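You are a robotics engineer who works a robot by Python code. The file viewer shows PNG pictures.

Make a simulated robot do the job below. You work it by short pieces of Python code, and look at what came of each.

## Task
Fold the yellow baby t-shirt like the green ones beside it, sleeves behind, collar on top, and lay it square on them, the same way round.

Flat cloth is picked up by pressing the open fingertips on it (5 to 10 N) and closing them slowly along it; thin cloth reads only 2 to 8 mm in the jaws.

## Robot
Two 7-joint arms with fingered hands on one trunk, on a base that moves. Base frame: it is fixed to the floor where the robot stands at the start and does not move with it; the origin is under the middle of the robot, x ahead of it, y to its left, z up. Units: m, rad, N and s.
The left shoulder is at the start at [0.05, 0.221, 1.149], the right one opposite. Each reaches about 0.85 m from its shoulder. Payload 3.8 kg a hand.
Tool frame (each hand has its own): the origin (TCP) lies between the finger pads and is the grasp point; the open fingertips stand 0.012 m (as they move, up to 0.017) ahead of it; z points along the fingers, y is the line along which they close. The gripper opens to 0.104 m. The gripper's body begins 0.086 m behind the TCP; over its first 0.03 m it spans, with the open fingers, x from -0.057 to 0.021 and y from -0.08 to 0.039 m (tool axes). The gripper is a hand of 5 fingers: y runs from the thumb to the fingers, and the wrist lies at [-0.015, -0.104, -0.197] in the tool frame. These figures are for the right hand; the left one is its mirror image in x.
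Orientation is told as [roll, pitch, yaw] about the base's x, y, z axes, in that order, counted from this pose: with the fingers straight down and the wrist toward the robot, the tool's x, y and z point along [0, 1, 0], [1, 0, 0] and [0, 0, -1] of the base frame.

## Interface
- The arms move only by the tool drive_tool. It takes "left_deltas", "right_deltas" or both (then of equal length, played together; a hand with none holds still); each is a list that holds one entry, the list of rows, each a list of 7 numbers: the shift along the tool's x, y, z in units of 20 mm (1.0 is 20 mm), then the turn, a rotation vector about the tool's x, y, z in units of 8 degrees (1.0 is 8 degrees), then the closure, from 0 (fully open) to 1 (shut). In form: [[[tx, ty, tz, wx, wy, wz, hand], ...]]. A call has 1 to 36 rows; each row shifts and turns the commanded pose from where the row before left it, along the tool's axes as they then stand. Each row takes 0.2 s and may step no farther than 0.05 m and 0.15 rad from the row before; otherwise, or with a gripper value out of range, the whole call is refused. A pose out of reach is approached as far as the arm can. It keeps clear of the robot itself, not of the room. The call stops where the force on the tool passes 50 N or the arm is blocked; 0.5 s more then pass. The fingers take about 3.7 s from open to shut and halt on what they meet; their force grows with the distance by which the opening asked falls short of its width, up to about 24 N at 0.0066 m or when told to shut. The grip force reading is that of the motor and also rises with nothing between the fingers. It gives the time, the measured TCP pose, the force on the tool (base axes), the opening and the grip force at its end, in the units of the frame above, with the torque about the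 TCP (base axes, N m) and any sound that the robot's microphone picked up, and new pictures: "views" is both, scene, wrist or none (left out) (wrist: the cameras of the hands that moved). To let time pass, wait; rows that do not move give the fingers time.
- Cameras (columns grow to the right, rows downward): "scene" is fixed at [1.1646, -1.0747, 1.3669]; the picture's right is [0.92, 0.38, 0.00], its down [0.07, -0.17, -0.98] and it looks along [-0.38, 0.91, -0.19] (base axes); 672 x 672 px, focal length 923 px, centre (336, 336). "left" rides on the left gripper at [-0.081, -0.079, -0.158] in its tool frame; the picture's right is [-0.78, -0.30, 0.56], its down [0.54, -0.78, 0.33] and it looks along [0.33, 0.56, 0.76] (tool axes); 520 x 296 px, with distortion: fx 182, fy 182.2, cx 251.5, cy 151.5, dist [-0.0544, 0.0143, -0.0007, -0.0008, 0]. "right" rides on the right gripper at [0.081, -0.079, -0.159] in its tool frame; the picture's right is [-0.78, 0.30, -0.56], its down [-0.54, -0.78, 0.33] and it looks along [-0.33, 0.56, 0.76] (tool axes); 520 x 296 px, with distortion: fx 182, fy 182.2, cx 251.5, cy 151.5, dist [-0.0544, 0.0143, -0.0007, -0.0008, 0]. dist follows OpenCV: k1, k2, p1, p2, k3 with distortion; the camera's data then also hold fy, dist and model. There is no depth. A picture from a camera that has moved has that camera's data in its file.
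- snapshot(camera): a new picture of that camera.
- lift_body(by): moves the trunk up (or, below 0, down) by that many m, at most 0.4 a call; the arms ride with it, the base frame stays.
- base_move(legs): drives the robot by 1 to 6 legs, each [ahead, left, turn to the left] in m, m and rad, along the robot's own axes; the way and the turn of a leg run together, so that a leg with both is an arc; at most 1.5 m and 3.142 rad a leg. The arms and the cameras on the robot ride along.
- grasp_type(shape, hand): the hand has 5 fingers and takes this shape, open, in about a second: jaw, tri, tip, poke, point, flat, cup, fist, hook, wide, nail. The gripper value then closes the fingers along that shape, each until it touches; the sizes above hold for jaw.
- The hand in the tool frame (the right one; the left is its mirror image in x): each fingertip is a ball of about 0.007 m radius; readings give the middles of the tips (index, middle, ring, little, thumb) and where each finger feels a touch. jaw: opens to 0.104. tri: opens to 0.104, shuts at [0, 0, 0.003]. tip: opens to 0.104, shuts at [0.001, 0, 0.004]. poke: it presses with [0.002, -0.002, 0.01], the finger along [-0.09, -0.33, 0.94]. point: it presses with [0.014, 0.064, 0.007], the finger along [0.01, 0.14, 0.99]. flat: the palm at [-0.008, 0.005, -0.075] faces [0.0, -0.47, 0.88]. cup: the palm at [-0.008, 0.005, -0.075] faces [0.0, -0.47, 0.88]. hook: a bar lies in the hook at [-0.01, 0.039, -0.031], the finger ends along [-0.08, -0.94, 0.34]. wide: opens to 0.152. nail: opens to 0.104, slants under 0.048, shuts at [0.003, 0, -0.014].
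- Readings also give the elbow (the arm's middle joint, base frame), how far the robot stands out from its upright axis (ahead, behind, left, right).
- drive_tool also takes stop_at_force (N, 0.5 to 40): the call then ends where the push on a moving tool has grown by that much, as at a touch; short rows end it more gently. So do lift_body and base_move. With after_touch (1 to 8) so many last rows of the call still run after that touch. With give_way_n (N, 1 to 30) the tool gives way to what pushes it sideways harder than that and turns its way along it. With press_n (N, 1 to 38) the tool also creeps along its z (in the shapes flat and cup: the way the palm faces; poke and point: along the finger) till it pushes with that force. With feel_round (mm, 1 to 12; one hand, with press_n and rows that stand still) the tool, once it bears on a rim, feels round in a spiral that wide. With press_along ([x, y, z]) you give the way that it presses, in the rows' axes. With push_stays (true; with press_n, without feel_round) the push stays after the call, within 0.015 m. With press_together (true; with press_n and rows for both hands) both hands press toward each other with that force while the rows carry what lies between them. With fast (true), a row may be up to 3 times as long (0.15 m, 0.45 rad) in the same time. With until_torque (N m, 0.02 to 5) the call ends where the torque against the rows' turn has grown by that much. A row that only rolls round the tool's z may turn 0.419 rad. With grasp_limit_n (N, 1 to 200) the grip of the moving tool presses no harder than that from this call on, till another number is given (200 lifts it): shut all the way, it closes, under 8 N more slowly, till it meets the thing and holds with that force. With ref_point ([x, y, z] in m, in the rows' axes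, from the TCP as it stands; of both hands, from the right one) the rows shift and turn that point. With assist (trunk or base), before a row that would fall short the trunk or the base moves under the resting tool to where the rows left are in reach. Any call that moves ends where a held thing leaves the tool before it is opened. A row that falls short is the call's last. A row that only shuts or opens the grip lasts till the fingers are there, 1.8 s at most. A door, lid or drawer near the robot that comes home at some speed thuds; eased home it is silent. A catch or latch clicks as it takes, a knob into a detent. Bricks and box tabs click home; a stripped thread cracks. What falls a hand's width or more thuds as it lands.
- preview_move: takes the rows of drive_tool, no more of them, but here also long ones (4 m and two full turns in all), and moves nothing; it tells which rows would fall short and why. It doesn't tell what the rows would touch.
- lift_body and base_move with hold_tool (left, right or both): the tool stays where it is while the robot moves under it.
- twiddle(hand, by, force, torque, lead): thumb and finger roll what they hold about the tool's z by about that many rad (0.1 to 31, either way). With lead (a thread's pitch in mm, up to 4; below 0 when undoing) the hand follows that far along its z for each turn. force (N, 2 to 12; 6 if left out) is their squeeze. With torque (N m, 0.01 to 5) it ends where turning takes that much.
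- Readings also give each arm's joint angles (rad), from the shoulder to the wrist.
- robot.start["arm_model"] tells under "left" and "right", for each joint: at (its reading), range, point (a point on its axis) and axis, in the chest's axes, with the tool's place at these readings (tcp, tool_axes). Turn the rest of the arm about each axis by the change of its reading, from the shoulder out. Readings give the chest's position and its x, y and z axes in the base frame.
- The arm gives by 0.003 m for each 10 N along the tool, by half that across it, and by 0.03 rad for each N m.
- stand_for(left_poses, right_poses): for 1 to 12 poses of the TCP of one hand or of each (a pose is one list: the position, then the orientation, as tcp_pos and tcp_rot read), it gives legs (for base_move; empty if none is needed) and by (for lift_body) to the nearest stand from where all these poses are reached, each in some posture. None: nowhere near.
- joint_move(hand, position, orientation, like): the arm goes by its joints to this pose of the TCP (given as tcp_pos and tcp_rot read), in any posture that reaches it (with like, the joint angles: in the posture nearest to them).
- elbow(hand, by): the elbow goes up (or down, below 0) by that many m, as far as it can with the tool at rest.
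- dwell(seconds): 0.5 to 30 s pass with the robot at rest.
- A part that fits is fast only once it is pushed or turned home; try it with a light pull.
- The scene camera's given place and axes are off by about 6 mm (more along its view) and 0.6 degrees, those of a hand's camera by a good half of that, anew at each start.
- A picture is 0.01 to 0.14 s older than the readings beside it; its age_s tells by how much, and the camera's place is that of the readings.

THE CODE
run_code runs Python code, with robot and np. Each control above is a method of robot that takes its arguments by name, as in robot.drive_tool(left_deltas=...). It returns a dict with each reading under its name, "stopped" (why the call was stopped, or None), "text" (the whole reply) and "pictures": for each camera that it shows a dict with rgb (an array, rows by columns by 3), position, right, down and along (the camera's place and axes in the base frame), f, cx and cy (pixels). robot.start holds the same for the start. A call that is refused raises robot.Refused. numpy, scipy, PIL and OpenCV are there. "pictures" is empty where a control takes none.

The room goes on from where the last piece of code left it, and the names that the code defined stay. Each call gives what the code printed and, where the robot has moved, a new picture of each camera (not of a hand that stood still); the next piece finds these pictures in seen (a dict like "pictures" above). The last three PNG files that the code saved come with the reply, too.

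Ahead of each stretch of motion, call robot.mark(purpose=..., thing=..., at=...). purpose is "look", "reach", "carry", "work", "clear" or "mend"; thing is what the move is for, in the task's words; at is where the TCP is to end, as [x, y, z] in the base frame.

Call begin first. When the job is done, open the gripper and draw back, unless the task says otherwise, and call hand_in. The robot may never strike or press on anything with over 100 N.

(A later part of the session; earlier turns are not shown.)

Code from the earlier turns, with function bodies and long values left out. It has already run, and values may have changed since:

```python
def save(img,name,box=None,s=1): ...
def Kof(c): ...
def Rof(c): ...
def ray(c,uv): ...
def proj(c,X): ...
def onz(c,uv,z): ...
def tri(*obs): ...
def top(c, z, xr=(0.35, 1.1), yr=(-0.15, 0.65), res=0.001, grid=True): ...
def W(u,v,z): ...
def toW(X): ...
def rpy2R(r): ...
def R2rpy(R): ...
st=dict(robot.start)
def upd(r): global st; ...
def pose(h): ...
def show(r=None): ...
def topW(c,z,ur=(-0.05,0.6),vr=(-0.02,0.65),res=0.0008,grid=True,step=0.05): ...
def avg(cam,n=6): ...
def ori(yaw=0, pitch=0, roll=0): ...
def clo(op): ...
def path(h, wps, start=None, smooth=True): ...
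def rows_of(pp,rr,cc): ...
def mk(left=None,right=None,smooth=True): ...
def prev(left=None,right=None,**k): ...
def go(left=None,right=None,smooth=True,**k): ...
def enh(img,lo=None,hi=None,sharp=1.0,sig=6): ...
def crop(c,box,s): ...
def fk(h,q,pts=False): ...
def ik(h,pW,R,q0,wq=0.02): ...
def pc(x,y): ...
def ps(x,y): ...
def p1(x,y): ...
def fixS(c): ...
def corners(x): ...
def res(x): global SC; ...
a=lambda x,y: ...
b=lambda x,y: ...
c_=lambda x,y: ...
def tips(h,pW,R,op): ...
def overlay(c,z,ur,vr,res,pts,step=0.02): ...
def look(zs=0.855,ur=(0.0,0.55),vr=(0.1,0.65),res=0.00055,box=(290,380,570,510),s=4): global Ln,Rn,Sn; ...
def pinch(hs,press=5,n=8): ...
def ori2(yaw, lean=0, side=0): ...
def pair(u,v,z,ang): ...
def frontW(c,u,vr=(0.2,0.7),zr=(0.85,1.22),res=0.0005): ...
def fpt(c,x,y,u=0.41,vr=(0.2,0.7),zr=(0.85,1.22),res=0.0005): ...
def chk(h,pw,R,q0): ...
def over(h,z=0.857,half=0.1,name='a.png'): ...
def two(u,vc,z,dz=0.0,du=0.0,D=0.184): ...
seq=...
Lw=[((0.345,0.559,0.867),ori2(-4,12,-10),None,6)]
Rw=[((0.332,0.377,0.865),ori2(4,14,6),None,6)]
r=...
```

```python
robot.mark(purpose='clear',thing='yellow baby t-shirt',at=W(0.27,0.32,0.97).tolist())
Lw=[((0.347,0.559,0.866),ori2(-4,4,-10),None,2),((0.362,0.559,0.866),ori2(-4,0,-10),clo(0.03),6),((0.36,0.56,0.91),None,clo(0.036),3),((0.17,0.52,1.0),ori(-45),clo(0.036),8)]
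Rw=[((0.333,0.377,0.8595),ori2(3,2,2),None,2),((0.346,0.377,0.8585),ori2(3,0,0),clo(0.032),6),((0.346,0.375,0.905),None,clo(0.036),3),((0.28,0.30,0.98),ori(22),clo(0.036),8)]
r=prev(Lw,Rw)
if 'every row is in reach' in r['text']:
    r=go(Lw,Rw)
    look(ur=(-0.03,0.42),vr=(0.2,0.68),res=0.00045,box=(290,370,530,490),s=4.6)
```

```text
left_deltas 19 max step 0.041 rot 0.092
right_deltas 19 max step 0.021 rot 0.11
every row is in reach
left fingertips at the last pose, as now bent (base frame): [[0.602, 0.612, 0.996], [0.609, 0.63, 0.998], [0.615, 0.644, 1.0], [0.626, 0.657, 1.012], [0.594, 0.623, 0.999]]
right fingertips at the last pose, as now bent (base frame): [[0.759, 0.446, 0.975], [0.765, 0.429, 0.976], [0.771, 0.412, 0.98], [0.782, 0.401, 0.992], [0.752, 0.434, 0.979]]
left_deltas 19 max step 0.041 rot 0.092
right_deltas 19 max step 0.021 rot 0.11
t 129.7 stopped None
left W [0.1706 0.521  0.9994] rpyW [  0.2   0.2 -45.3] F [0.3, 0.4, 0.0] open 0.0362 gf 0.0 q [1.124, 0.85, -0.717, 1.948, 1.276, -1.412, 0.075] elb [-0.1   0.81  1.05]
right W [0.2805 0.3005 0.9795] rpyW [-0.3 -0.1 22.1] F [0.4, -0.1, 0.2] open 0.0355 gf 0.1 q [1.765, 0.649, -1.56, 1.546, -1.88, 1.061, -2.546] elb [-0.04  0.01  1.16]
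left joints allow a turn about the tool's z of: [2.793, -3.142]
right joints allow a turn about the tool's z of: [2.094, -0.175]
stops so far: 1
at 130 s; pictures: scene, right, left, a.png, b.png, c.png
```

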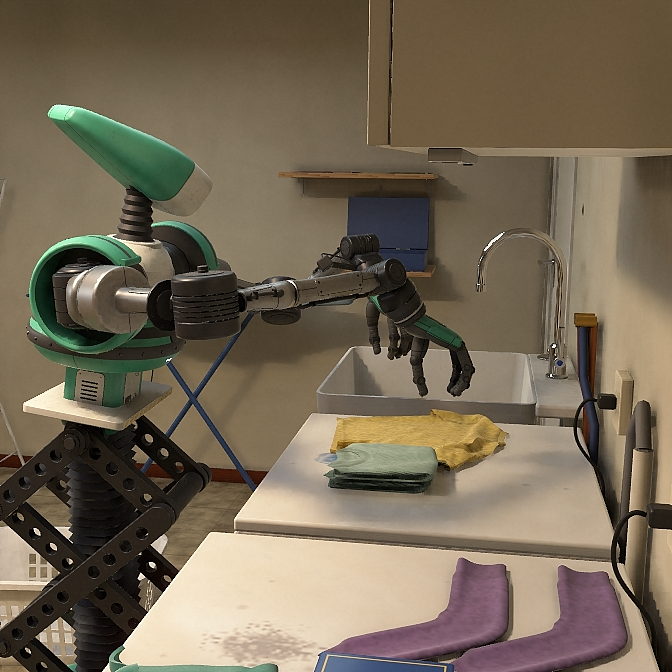

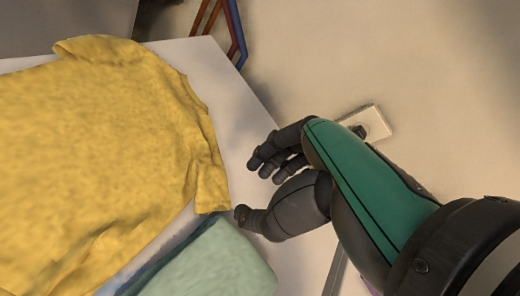

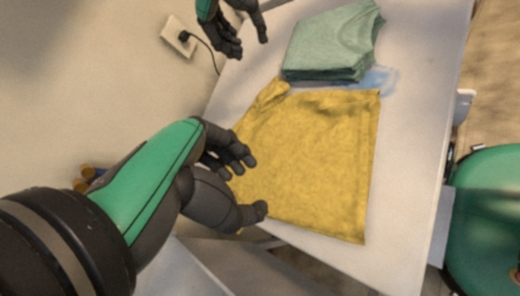

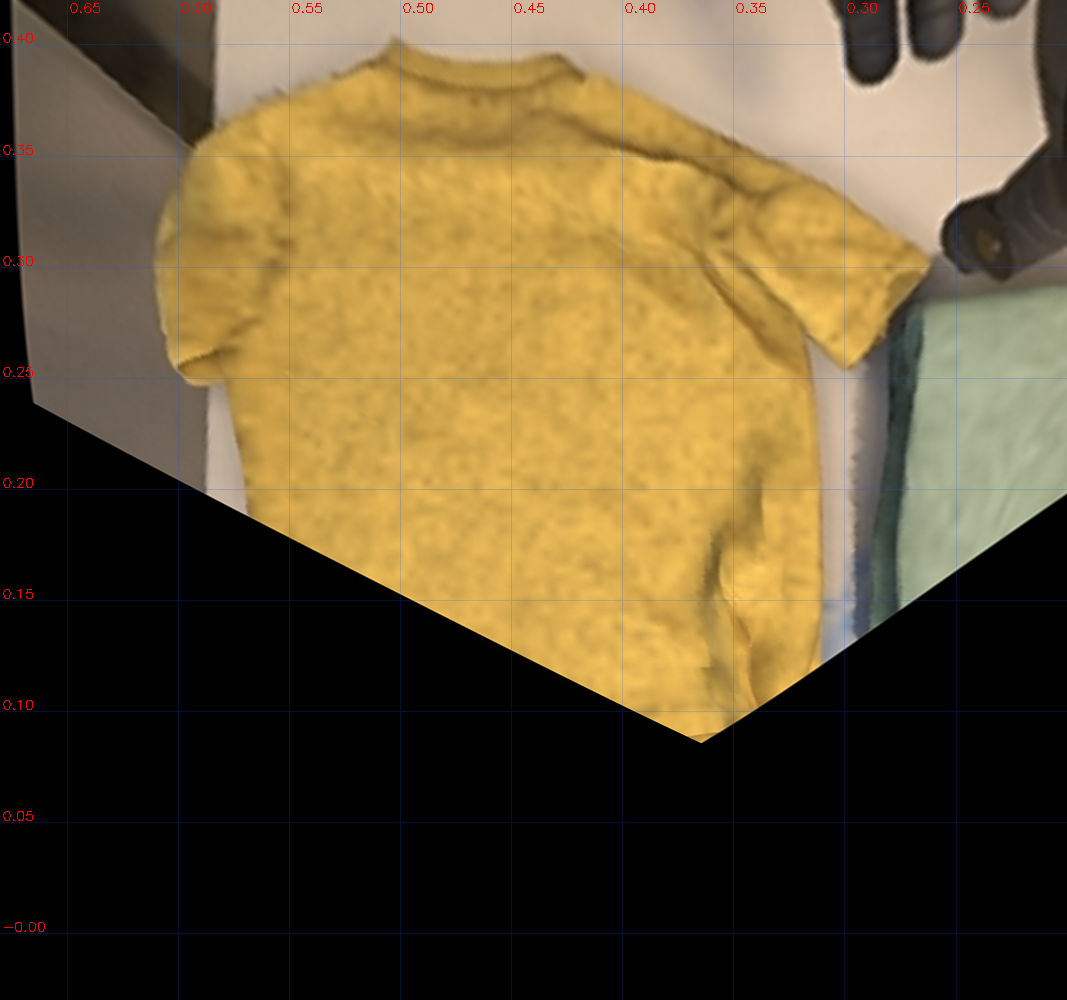

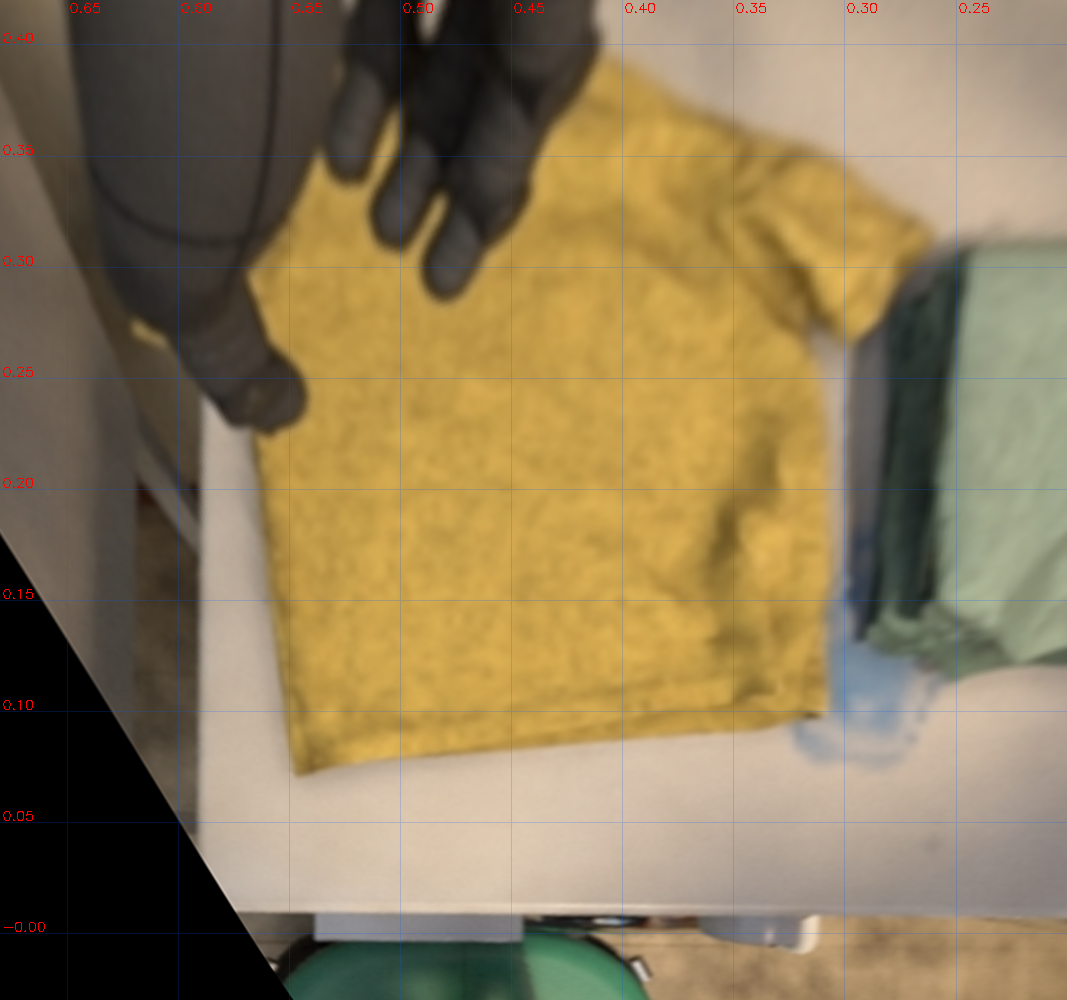

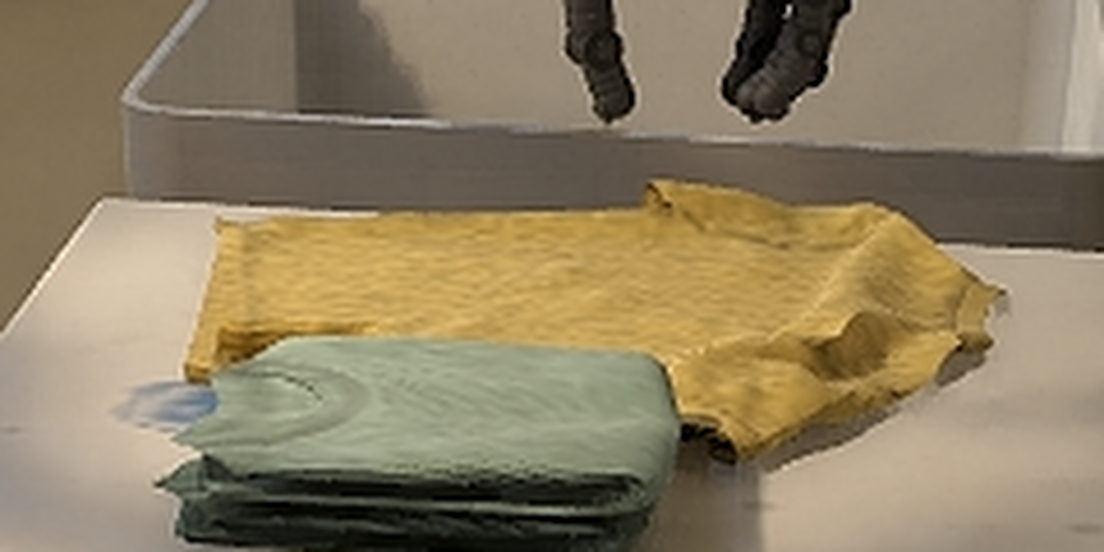

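```python
Rw=[((0.17,0.30,0.955),ori(38),None,4),((0.103,0.326,0.89),ori(50),clo(0.028),6),(None,None,None,2)]
Lw=[((0.20,0.49,1.0),ori(-48),None,3),((0.275,0.36,0.96),ori(-55),None,5),((0.293,0.298,0.895),ori(-55),clo(0.036),4)]
Rf=[((0.105,0.328,0.858),None,None,2),((0.101,0.355,0.905),ori2(52,0,-10),None,4),((0.095,0.41,0.878),ori2(55,0,-30),None,4)]
Lf=[((0.293,0.298,0.858),None,None,2),((0.287,0.36,0.95),ori2(-58,0,-5),None,4),((0.276,0.44,0.885),ori2(-62,0,-10),None,4)]
r=prev(Lw+Lf,Rw+Rf)
```

```text
left_deltas 22 max step 0.038 rot 0.028
right_deltas 22 max step 0.034 rot 0.088
every row is in reach
left fingertips at the last pose, as now bent (base frame): [[0.731, 0.545, 0.886], [0.744, 0.556, 0.885], [0.757, 0.567, 0.887], [0.768, 0.579, 0.898], [0.702, 0.587, 0.879]]
right fingertips at the last pose, as now bent (base frame): [[0.553, 0.519, 0.863], [0.569, 0.514, 0.868], [0.584, 0.511, 0.876], [0.597, 0.514, 0.89], [0.538, 0.476, 0.887]]
at 130 s; pictures: scene
```

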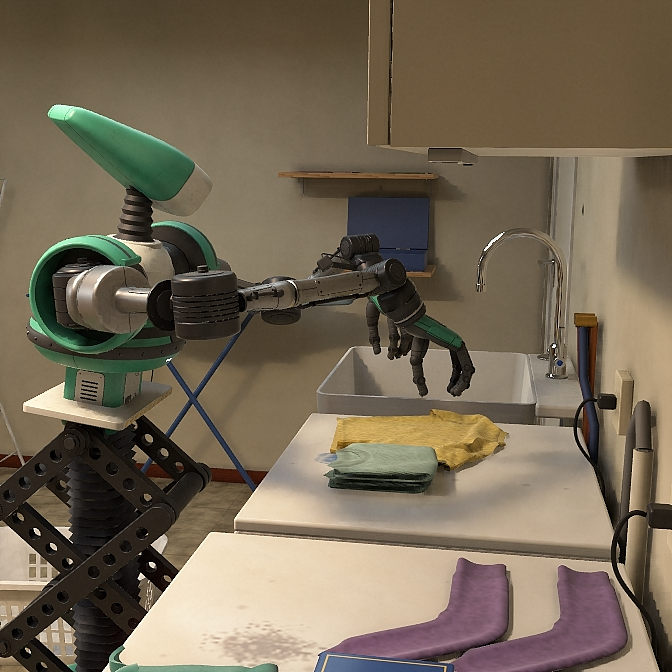

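```python
robot.mark(purpose='reach',thing='yellow baby t-shirt (right sleeve and hem corner)',at=W(0.103,0.326,0.86).tolist())
Rw=[((0.17,0.30,0.955),ori(38),None,4),((0.103,0.326,0.885),ori(50),clo(0.03),6),(None,None,None,2)]
Lw=[((0.20,0.49,1.0),ori(-48),None,3),((0.275,0.36,0.96),ori(-55),None,5),((0.296,0.299,0.90),ori(-55),clo(0.036),4)]
r=go(Lw,Rw)
Rn=over('right',name='a.png',half=0.08,z=0.852);Ln=over('left',name='b.png',half=0.08,z=0.856);Sn=fixS(avg('scene',3));save(crop(Sn,(290,370,530,490),4.6),'c.png')
```

```text
left_deltas 12 max step 0.036 rot 0.024
right_deltas 12 max step 0.034 rot 0.07
t 132.4 stopped None
left W [0.2968 0.2987 0.9005] rpyW [  0.2   0.1 -54.8] F [0.1, 0.0, 0.0] open 0.0362 gf 0.1 q [1.326, 0.035, -0.983, 0.941, 1.065, -1.129, -0.251] elb [-0.01  0.59  1.05]
right W [0.1025 0.3252 0.886 ] rpyW [ 0.1  0.  50.1] F [0.5, 0.1, 0.3] open 0.0295 gf 0.0 q [1.59, 0.951, -1.649, 2.143, -1.983, 0.857, -2.705] elb [-0.1  -0.06  1.12]
left joints allow a turn about the tool's z of: [0.349, -1.571]
right joints allow a turn about the tool's z of: [2.618, -0.175]
stops so far: 1
right tips [[0.111, 0.345, 0.882], [0.125, 0.335, 0.882], [0.138, 0.325, 0.886], [0.151, 0.317, 0.898], [0.088, 0.308, 0.883]]
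left tips [[0.307, 0.275, 0.897], [0.32, 0.285, 0.896], [0.336, 0.294, 0.9], [0.347, 0.302, 0.913], [0.282, 0.32, 0.896]]
at 132 s; pictures: scene, right, left, a.png, b.png, c.png
```

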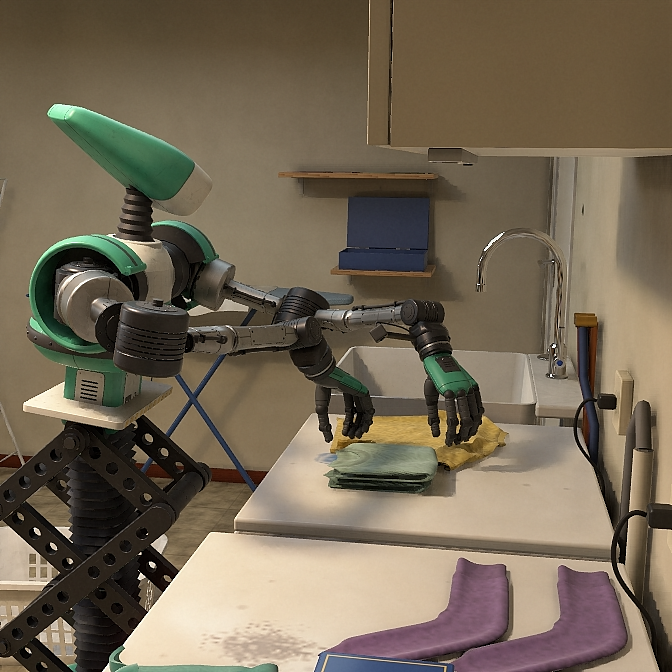

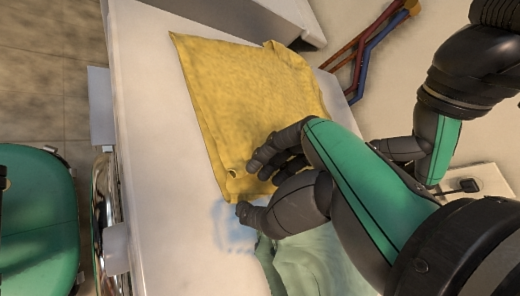

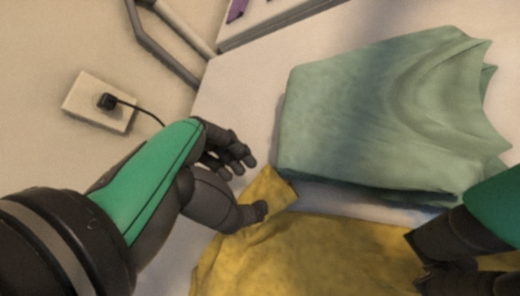

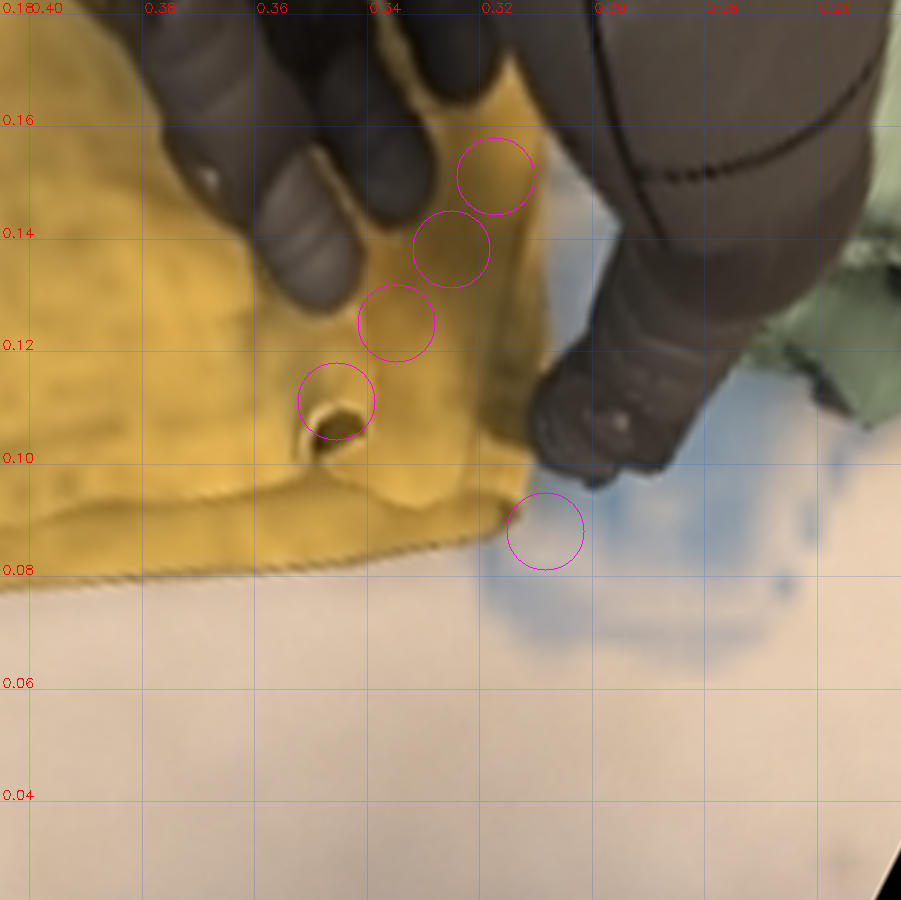

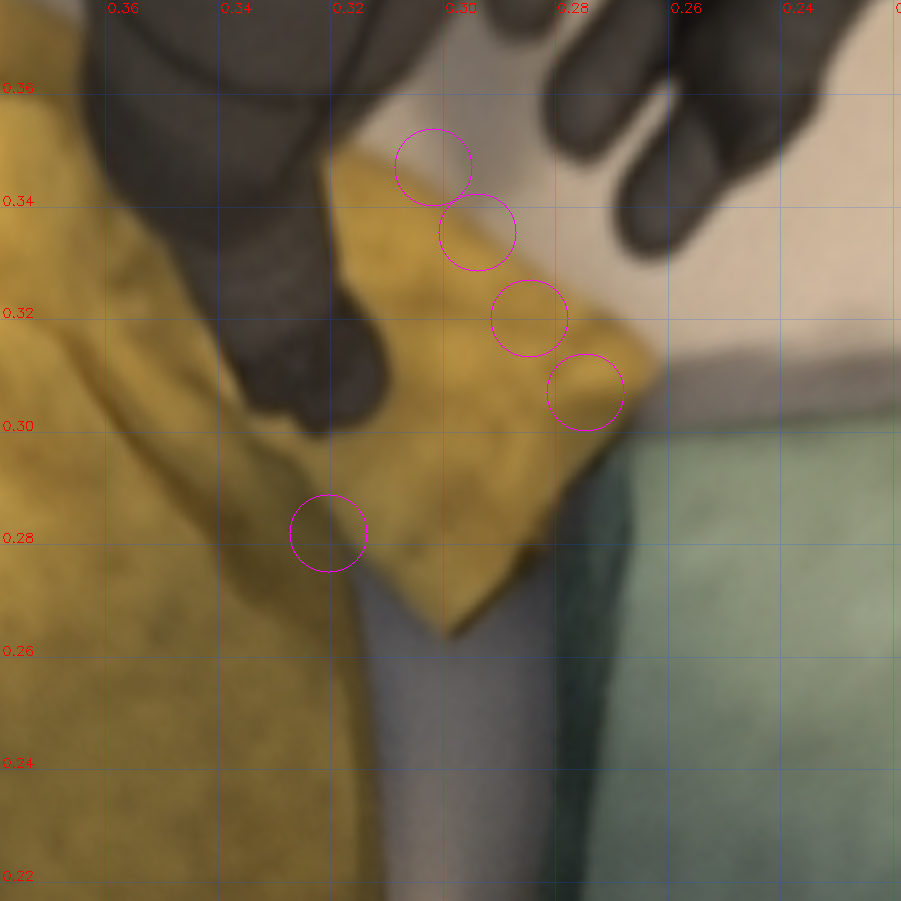

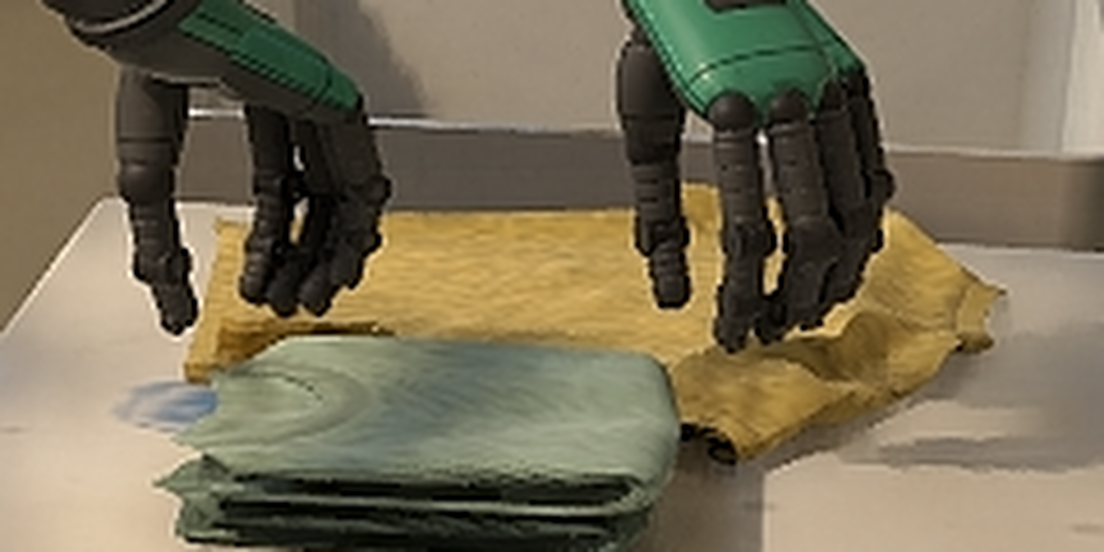

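```python
r0=dict(st); m0={h:np.array(st[h+'_moment']) for h in('left','right')}; f0_={h:np.array(st[h+'_force']) for h in('left','right')}
def cop(h):
    F=np.array(st[h+'_force'])-f0_[h]; M=np.array(st[h+'_moment'])-m0[h]; p,R=pose(h)
    M=M-np.cross(R[:,2]*0.011,F)
    r=np.array([-M[1],M[0],0])/max(F[2],1e-3); return 'Fz %.1f cop tool x %.3f y %.3f'%(F[2],r@R[:,0],r@R[:,1])
r=go(left=[((0.3045,0.295,0.875),None,clo(0.033),3),((0.3045,0.295,0.8635),None,None,3)],right=[((0.107,0.332,0.872),None,clo(0.029),3),((0.107,0.332,0.8615),None,None,3)])
r=go(left=[(None,None,None,5)],right=[(None,None,None,5)],press_n=7,push_stays=True)
for h in('left','right'): print(h,cop(h),st[h+'_fingertips'])
Rn=over('right',name='a.png',half=0.08,z=0.852);Ln=over('left',name='b.png',half=0.08,z=0.854)
```

```text
left_deltas 6 max step 0.011 rot 0.0
right_deltas 6 max step 0.006 rot 0.0
t 134.7 stopped None
left W [0.3045 0.2942 0.8638] rpyW [  0.2  -0.1 -54.8] F [0.3, 0.1, 0.4] open 0.0338 gf 0.1 q [1.299, -0.019, -0.984, 0.815, 1.059, -1.049, -0.326] elb [-0.02  0.58  1.05]
right W [0.1069 0.3324 0.8611] rpyW [ 0.1 -0.1 50. ] F [0.4, -0.2, 0.7] open 0.0298 gf 0.0 q [1.543, 0.913, -1.67, 2.098, -2.047, 0.82, -2.686] elb [-0.09 -0.05  1.11]
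left joints allow a turn about the tool's z of: [0.349, -1.571]
right joints allow a turn about the tool's z of: [2.443, -0.175]
stops so far: 1
left_deltas 5 max step 0.0 rot 0.0
right_deltas 5 max step 0.0 rot 0.0
t 136.4 stopped None
left W [0.3039 0.294  0.8604] rpyW [  0.3   0.  -54.8] F [0.9, -0.2, 7.3] open 0.0333 gf 0.0 q [1.295, -0.028, -0.984, 0.798, 1.059, -1.042, -0.335] elb [-0.02  0.57  1.05]
right W [0.107  0.3333 0.8595] rpyW [ 0.  -0.5 50.1] F [-0.7, 0.1, 7.4] open 0.0293 gf 0.1 q [1.534, 0.911, -1.672, 2.094, -2.059, 0.81, -2.684] elb [-0.09 -0.05  1.11]
left_mean force: [0.71, 0.2, 5.05]
left_still pressing with: 7
right_mean force: [0.03, -0.34, 5.96]
right_still pressing with: 7
left joints allow a turn about the tool's z of: [0.349, -1.396]
right joints allow a turn about the tool's z of: [2.443, -0.175]
stops so far: 1
left Fz 7.3 cop tool x -0.003 y -0.026 [[-0.0064, 0.0246, 0.0033], [0.0112, 0.0237, 0.0041], [0.0281, 0.0243, 0.0], [0.043, 0.0264, -0.0116], [0.0008, -0.0237, 0.003]]
right Fz 7.1 cop tool x -0.012 y 0.033 [[0.0052, 0.0223, 0.0038], [-0.011, 0.0217, 0.0041], [-0.0276, 0.0221, 0.0003], [-0.0425, 0.0249, -0.012], [0.0002, -0.0223, 0.0031]]
right tips [[0.117, 0.354, 0.856], [0.129, 0.343, 0.856], [0.142, 0.333, 0.859], [0.156, 0.325, 0.872], [0.093, 0.316, 0.856]]
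left tips [[0.313, 0.27, 0.857], [0.327, 0.281, 0.856], [0.341, 0.29, 0.861], [0.354, 0.297, 0.872], [0.291, 0.314, 0.857]]
at 136 s; pictures: scene, right, left, a.png, b.png
```

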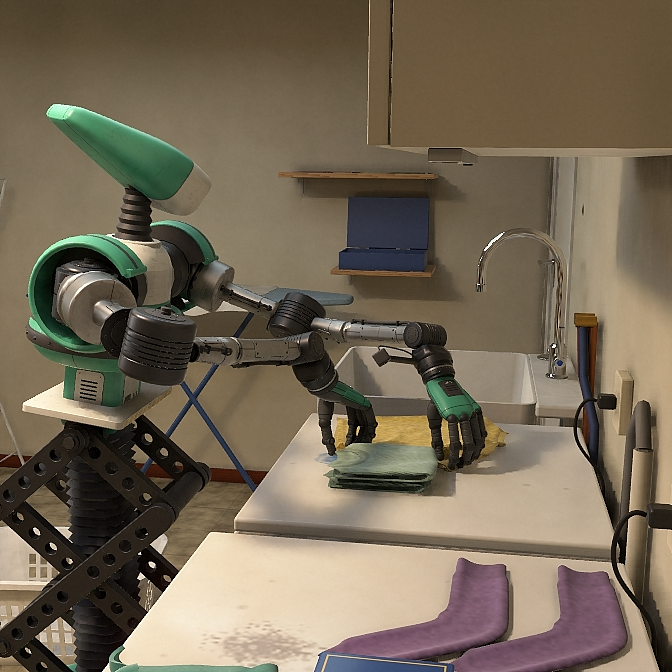

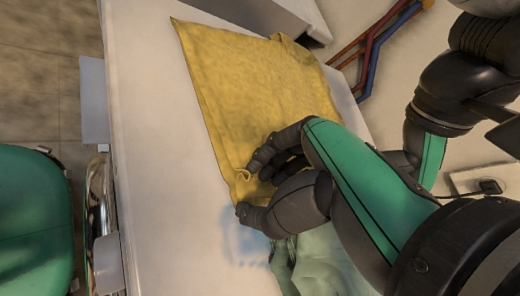

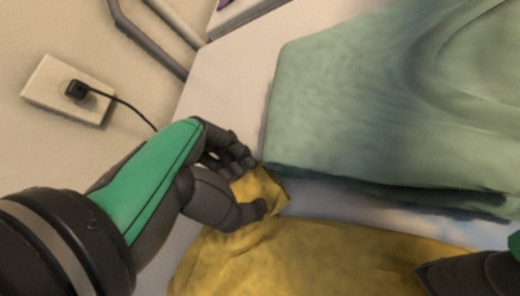

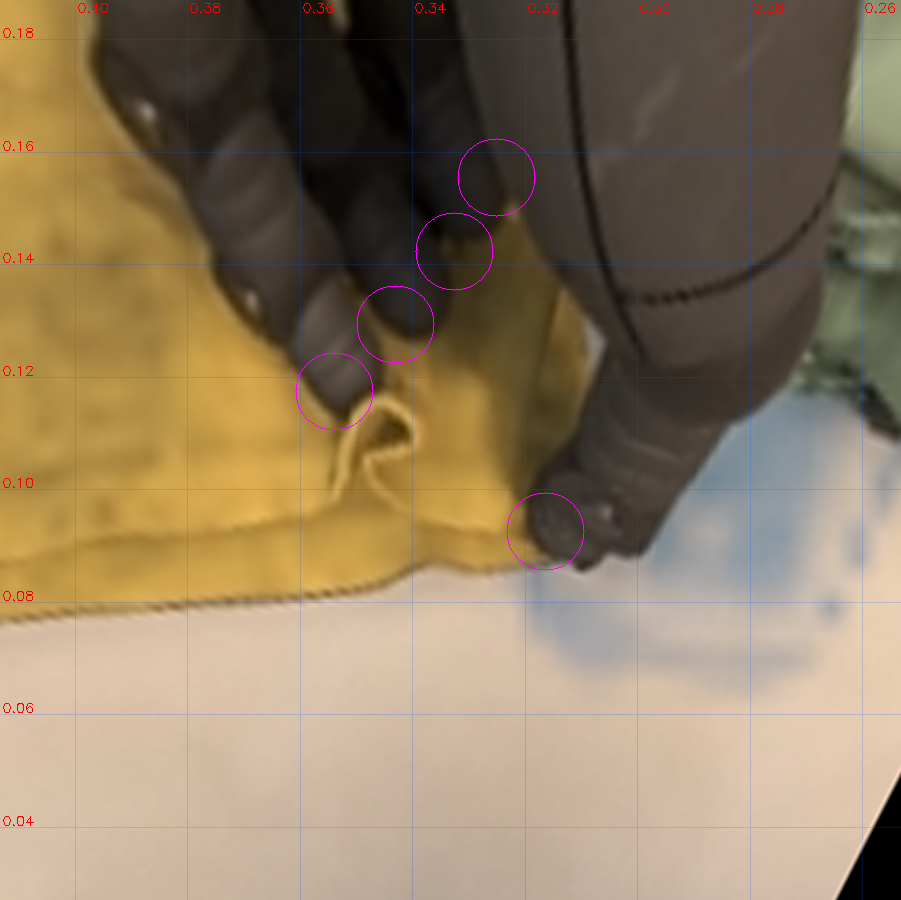

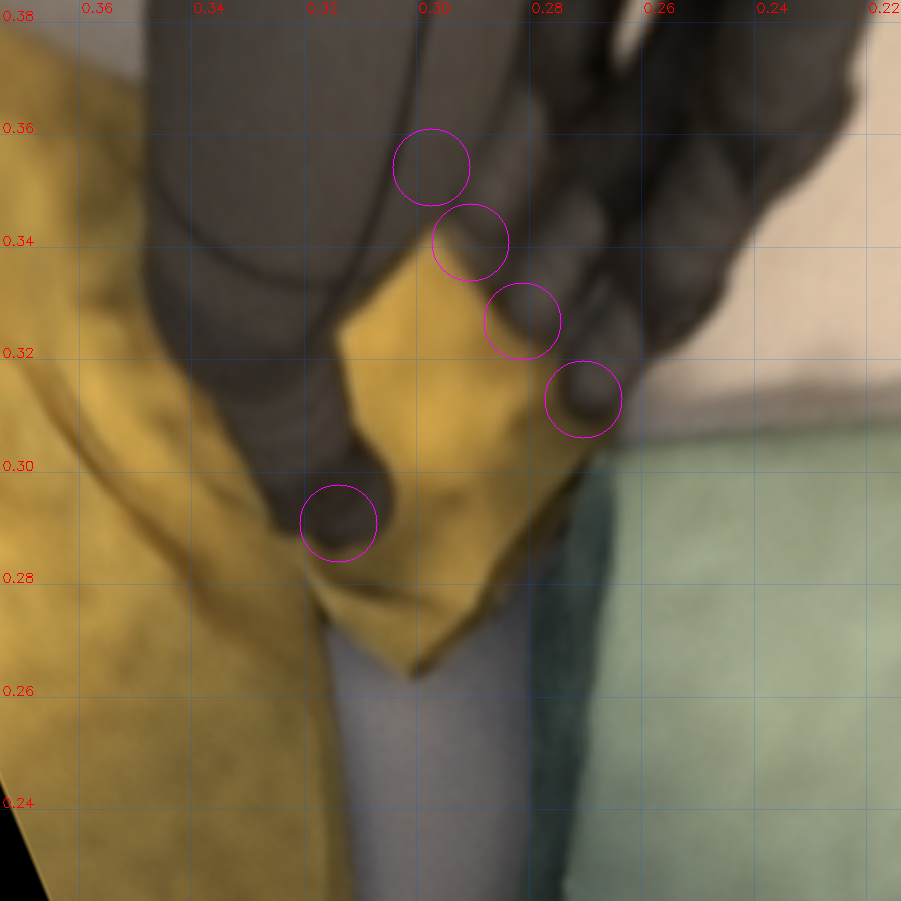

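```python
r=go(left=[(None,ori(-55,2.5),None,2),(None,None,None,2)],right=[(None,ori(50,-3),None,2),(None,None,None,2)],press_n=7,push_stays=True)
for h in('left','right'): print(h,cop(h))
```

```text
left_deltas 4 max step 0.0 rot 0.022
right_deltas 4 max step 0.0 rot 0.022
t 137.7 stopped None
left W [0.3041 0.2933 0.8602] rpyW [ -0.4   1.9 -55.3] F [0.8, 0.0, 6.0] open 0.0362 gf 2.7 q [1.326, -0.068, -0.979, 0.712, 1.08, -1.068, -0.374] elb [-0.01  0.56  1.06]
right W [0.1072 0.3327 0.8596] rpyW [ 0.1 -2.5 49.6] F [0.3, -0.6, 6.2] open 0.0306 gf 0.0 q [1.518, 0.934, -1.669, 2.115, -2.101, 0.778, -2.66] elb [-0.1  -0.05  1.11]
left_mean force: [1.18, 0.15, 6.19]
left_still pressing with: 7
right_mean force: [0.08, -0.67, 7.23]
right_still pressing with: 7
right_touch: [-, -, -, -, [0.0039, -0.025, 0.0118]]
left joints allow a turn about the tool's z of: [0.175, -1.396]
right joints allow a turn about the tool's z of: [2.443, -0.175]
stops so far: 1
left Fz 6.0 cop tool x -0.004 y 0.011
right Fz 5.9 cop tool x -0.001 y 0.002
at 138 s; pictures: scene
```

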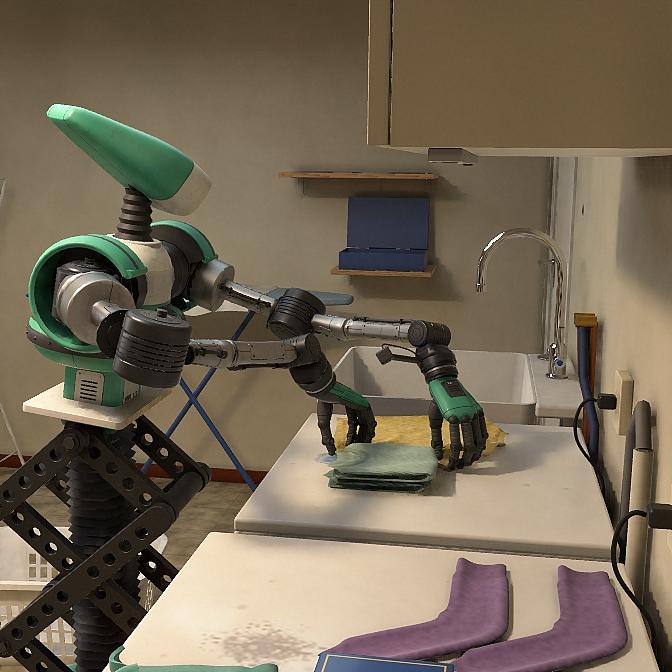

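```python
r=go(left=[(None,None,1.0,9),(None,None,1.0,2)],right=[(None,None,1.0,9),(None,None,1.0,2)],press_n=7)
for h in('left','right'): print(h,st[h+'_fingertips'])
Rn=avg('right',3);Ln=avg('left',3);Sn=fixS(avg('scene',3))
save(crop(Rn,(170,100,330,260),5),'a.png');save(crop(Ln,(170,100,330,260),5),'b.png');save(crop(Sn,(290,370,530,490),4.6),'c.png')
```

```text
left_deltas 11 max step 0.0 rot 0.0
right_deltas 11 max step 0.0 rot 0.0
t 142.8 stopped None
left W [0.3041 0.2934 0.8595] rpyW [ -0.4   1.9 -55.3] F [1.1, 0.8, 7.0] open 0.0061 gf 24.4 q [1.325, -0.07, -0.977, 0.71, 1.077, -1.066, -0.377] elb [-0.01  0.56  1.06]
right W [0.1074 0.3328 0.8586] rpyW [ 0.1 -2.9 49.7] F [1.6, -0.7, 8.8] open 0.0058 gf 24.0 q [1.511, 0.937, -1.667, 2.114, -2.108, 0.77, -2.66] elb [-0.1  -0.05  1.11]
left_mean force: [0.87, -0.18, 7.24]
right_mean force: [0.58, 0.31, 7.28]
left joints allow a turn about the tool's z of: [0.175, -1.396]
right joints allow a turn about the tool's z of: [2.443, -0.175]
stops so far: 1
left [[-0.0067, 0.0097, 0.0027], [0.011, 0.0089, 0.0031], [0.0283, 0.006, -0.0004], [0.0432, 0.008, -0.0123], [-0.0007, -0.0044, 0.0014]]
right [[0.006, 0.0114, 0.0023], [-0.0107, 0.0078, 0.002], [-0.0284, 0.0068, -0.0005], [-0.0428, 0.0089, -0.0123], [0.0012, -0.0022, 0.0]]
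at 143 s; pictures: scene, right, left, a.png, b.png, c.png
```

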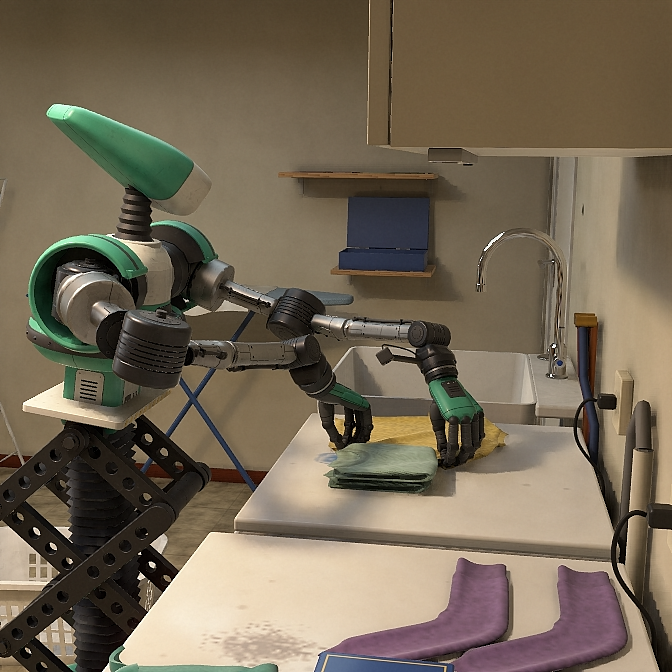

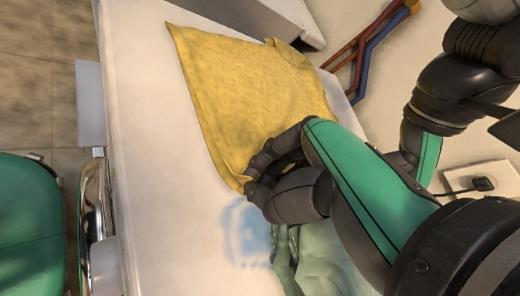

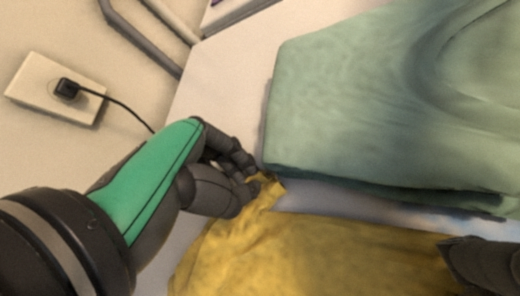

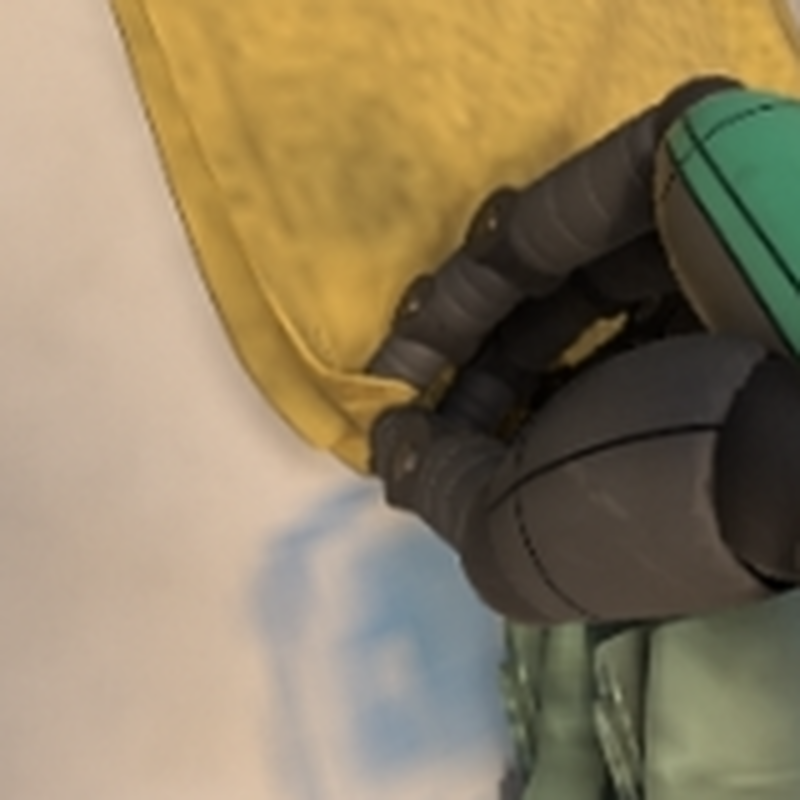

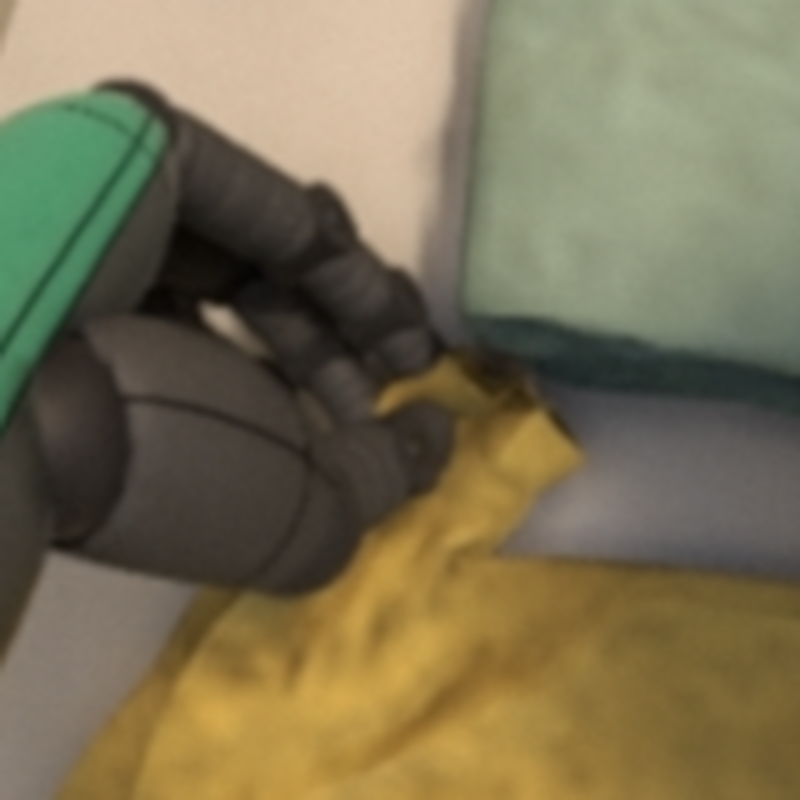

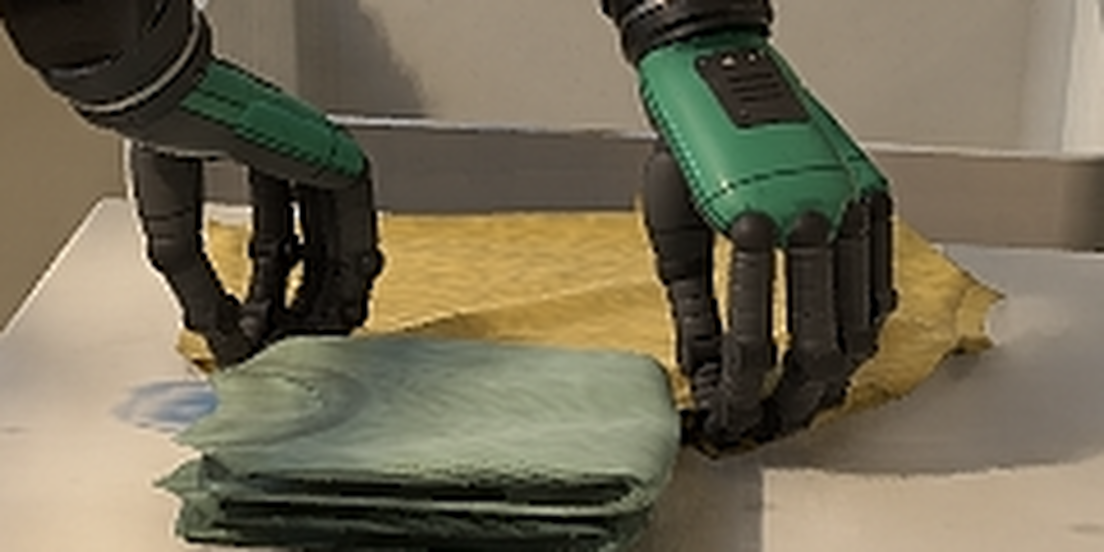

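```python
print('left hem corner',toW(onz(Rn,(165,21),0.85)).round(3))
robot.mark(purpose='work',thing='yellow baby t-shirt (fold the right side over the back)',at=W(0.288,0.432,0.88).tolist())
Lw=[((0.305,0.300,0.89),ori(-55),None,3),((0.301,0.33,0.92),ori2(-57,0,-3),None,3),((0.296,0.37,0.928),ori2(-60,0,-6),None,3),((0.292,0.405,0.915),ori2(-62,0,-8),None,3)]
Rw=[((0.104,0.335,0.872),ori2(52,0,-3),None,3),((0.101,0.347,0.883),ori2(55,0,-12),None,3),((0.098,0.364,0.887),ori2(58,0,-22),None,3),((0.096,0.379,0.884),ori2(60,0,-30),None,3)]
r=prev(Lw,Rw)
if 'every row is in reach' in r['text']:
    r=go(Lw,Rw)
    look(ur=(-0.0,0.42),vr=(0.22,0.66),res=0.00042,box=(290,360,530,490),s=4.6)
```

```text
left hem corner [0.062 0.554 0.85 ]
left_deltas 12 max step 0.016 rot 0.025
right_deltas 12 max step 0.006 rot 0.061
every row is in reach
left fingertips at the last pose, as now bent (base frame): [[0.743, 0.527, 0.91], [0.756, 0.541, 0.909], [0.767, 0.553, 0.91], [0.779, 0.563, 0.921], [0.738, 0.541, 0.91]]
right fingertips at the last pose, as now bent (base frame): [[0.555, 0.477, 0.87], [0.569, 0.472, 0.877], [0.585, 0.468, 0.883], [0.598, 0.473, 0.897], [0.555, 0.467, 0.88]]
left_deltas 12 max step 0.016 rot 0.025
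right_deltas 12 max step 0.006 rot 0.061
t 145.8 stopped None
left W [0.2912 0.4063 0.9109] rpyW [ -4.1  -6.4 -61.5] F [0.3, 0.1, -0.1] open 0.0054 gf 24.2 q [1.22, 0.335, -0.846, 1.15, 1.339, -1.187, -0.527] elb [-0.03  0.68  1.03]
right W [0.096  0.3794 0.8792] rpyW [-16.   26.2  56.8] F [0.4, 0.0, 0.1] open 0.0032 gf 24.1 q [1.724, 0.403, -1.723, 1.859, -1.899, 1.351, -2.772] elb [-0.01  0.08  1.15]
left joints allow a turn about the tool's z of: [0.524, -2.443]
right joints allow a turn about the tool's z of: [2.269, -0.175]
stops so far: 1
at 146 s; pictures: scene, right, left, a.png, b.png, c.png
```

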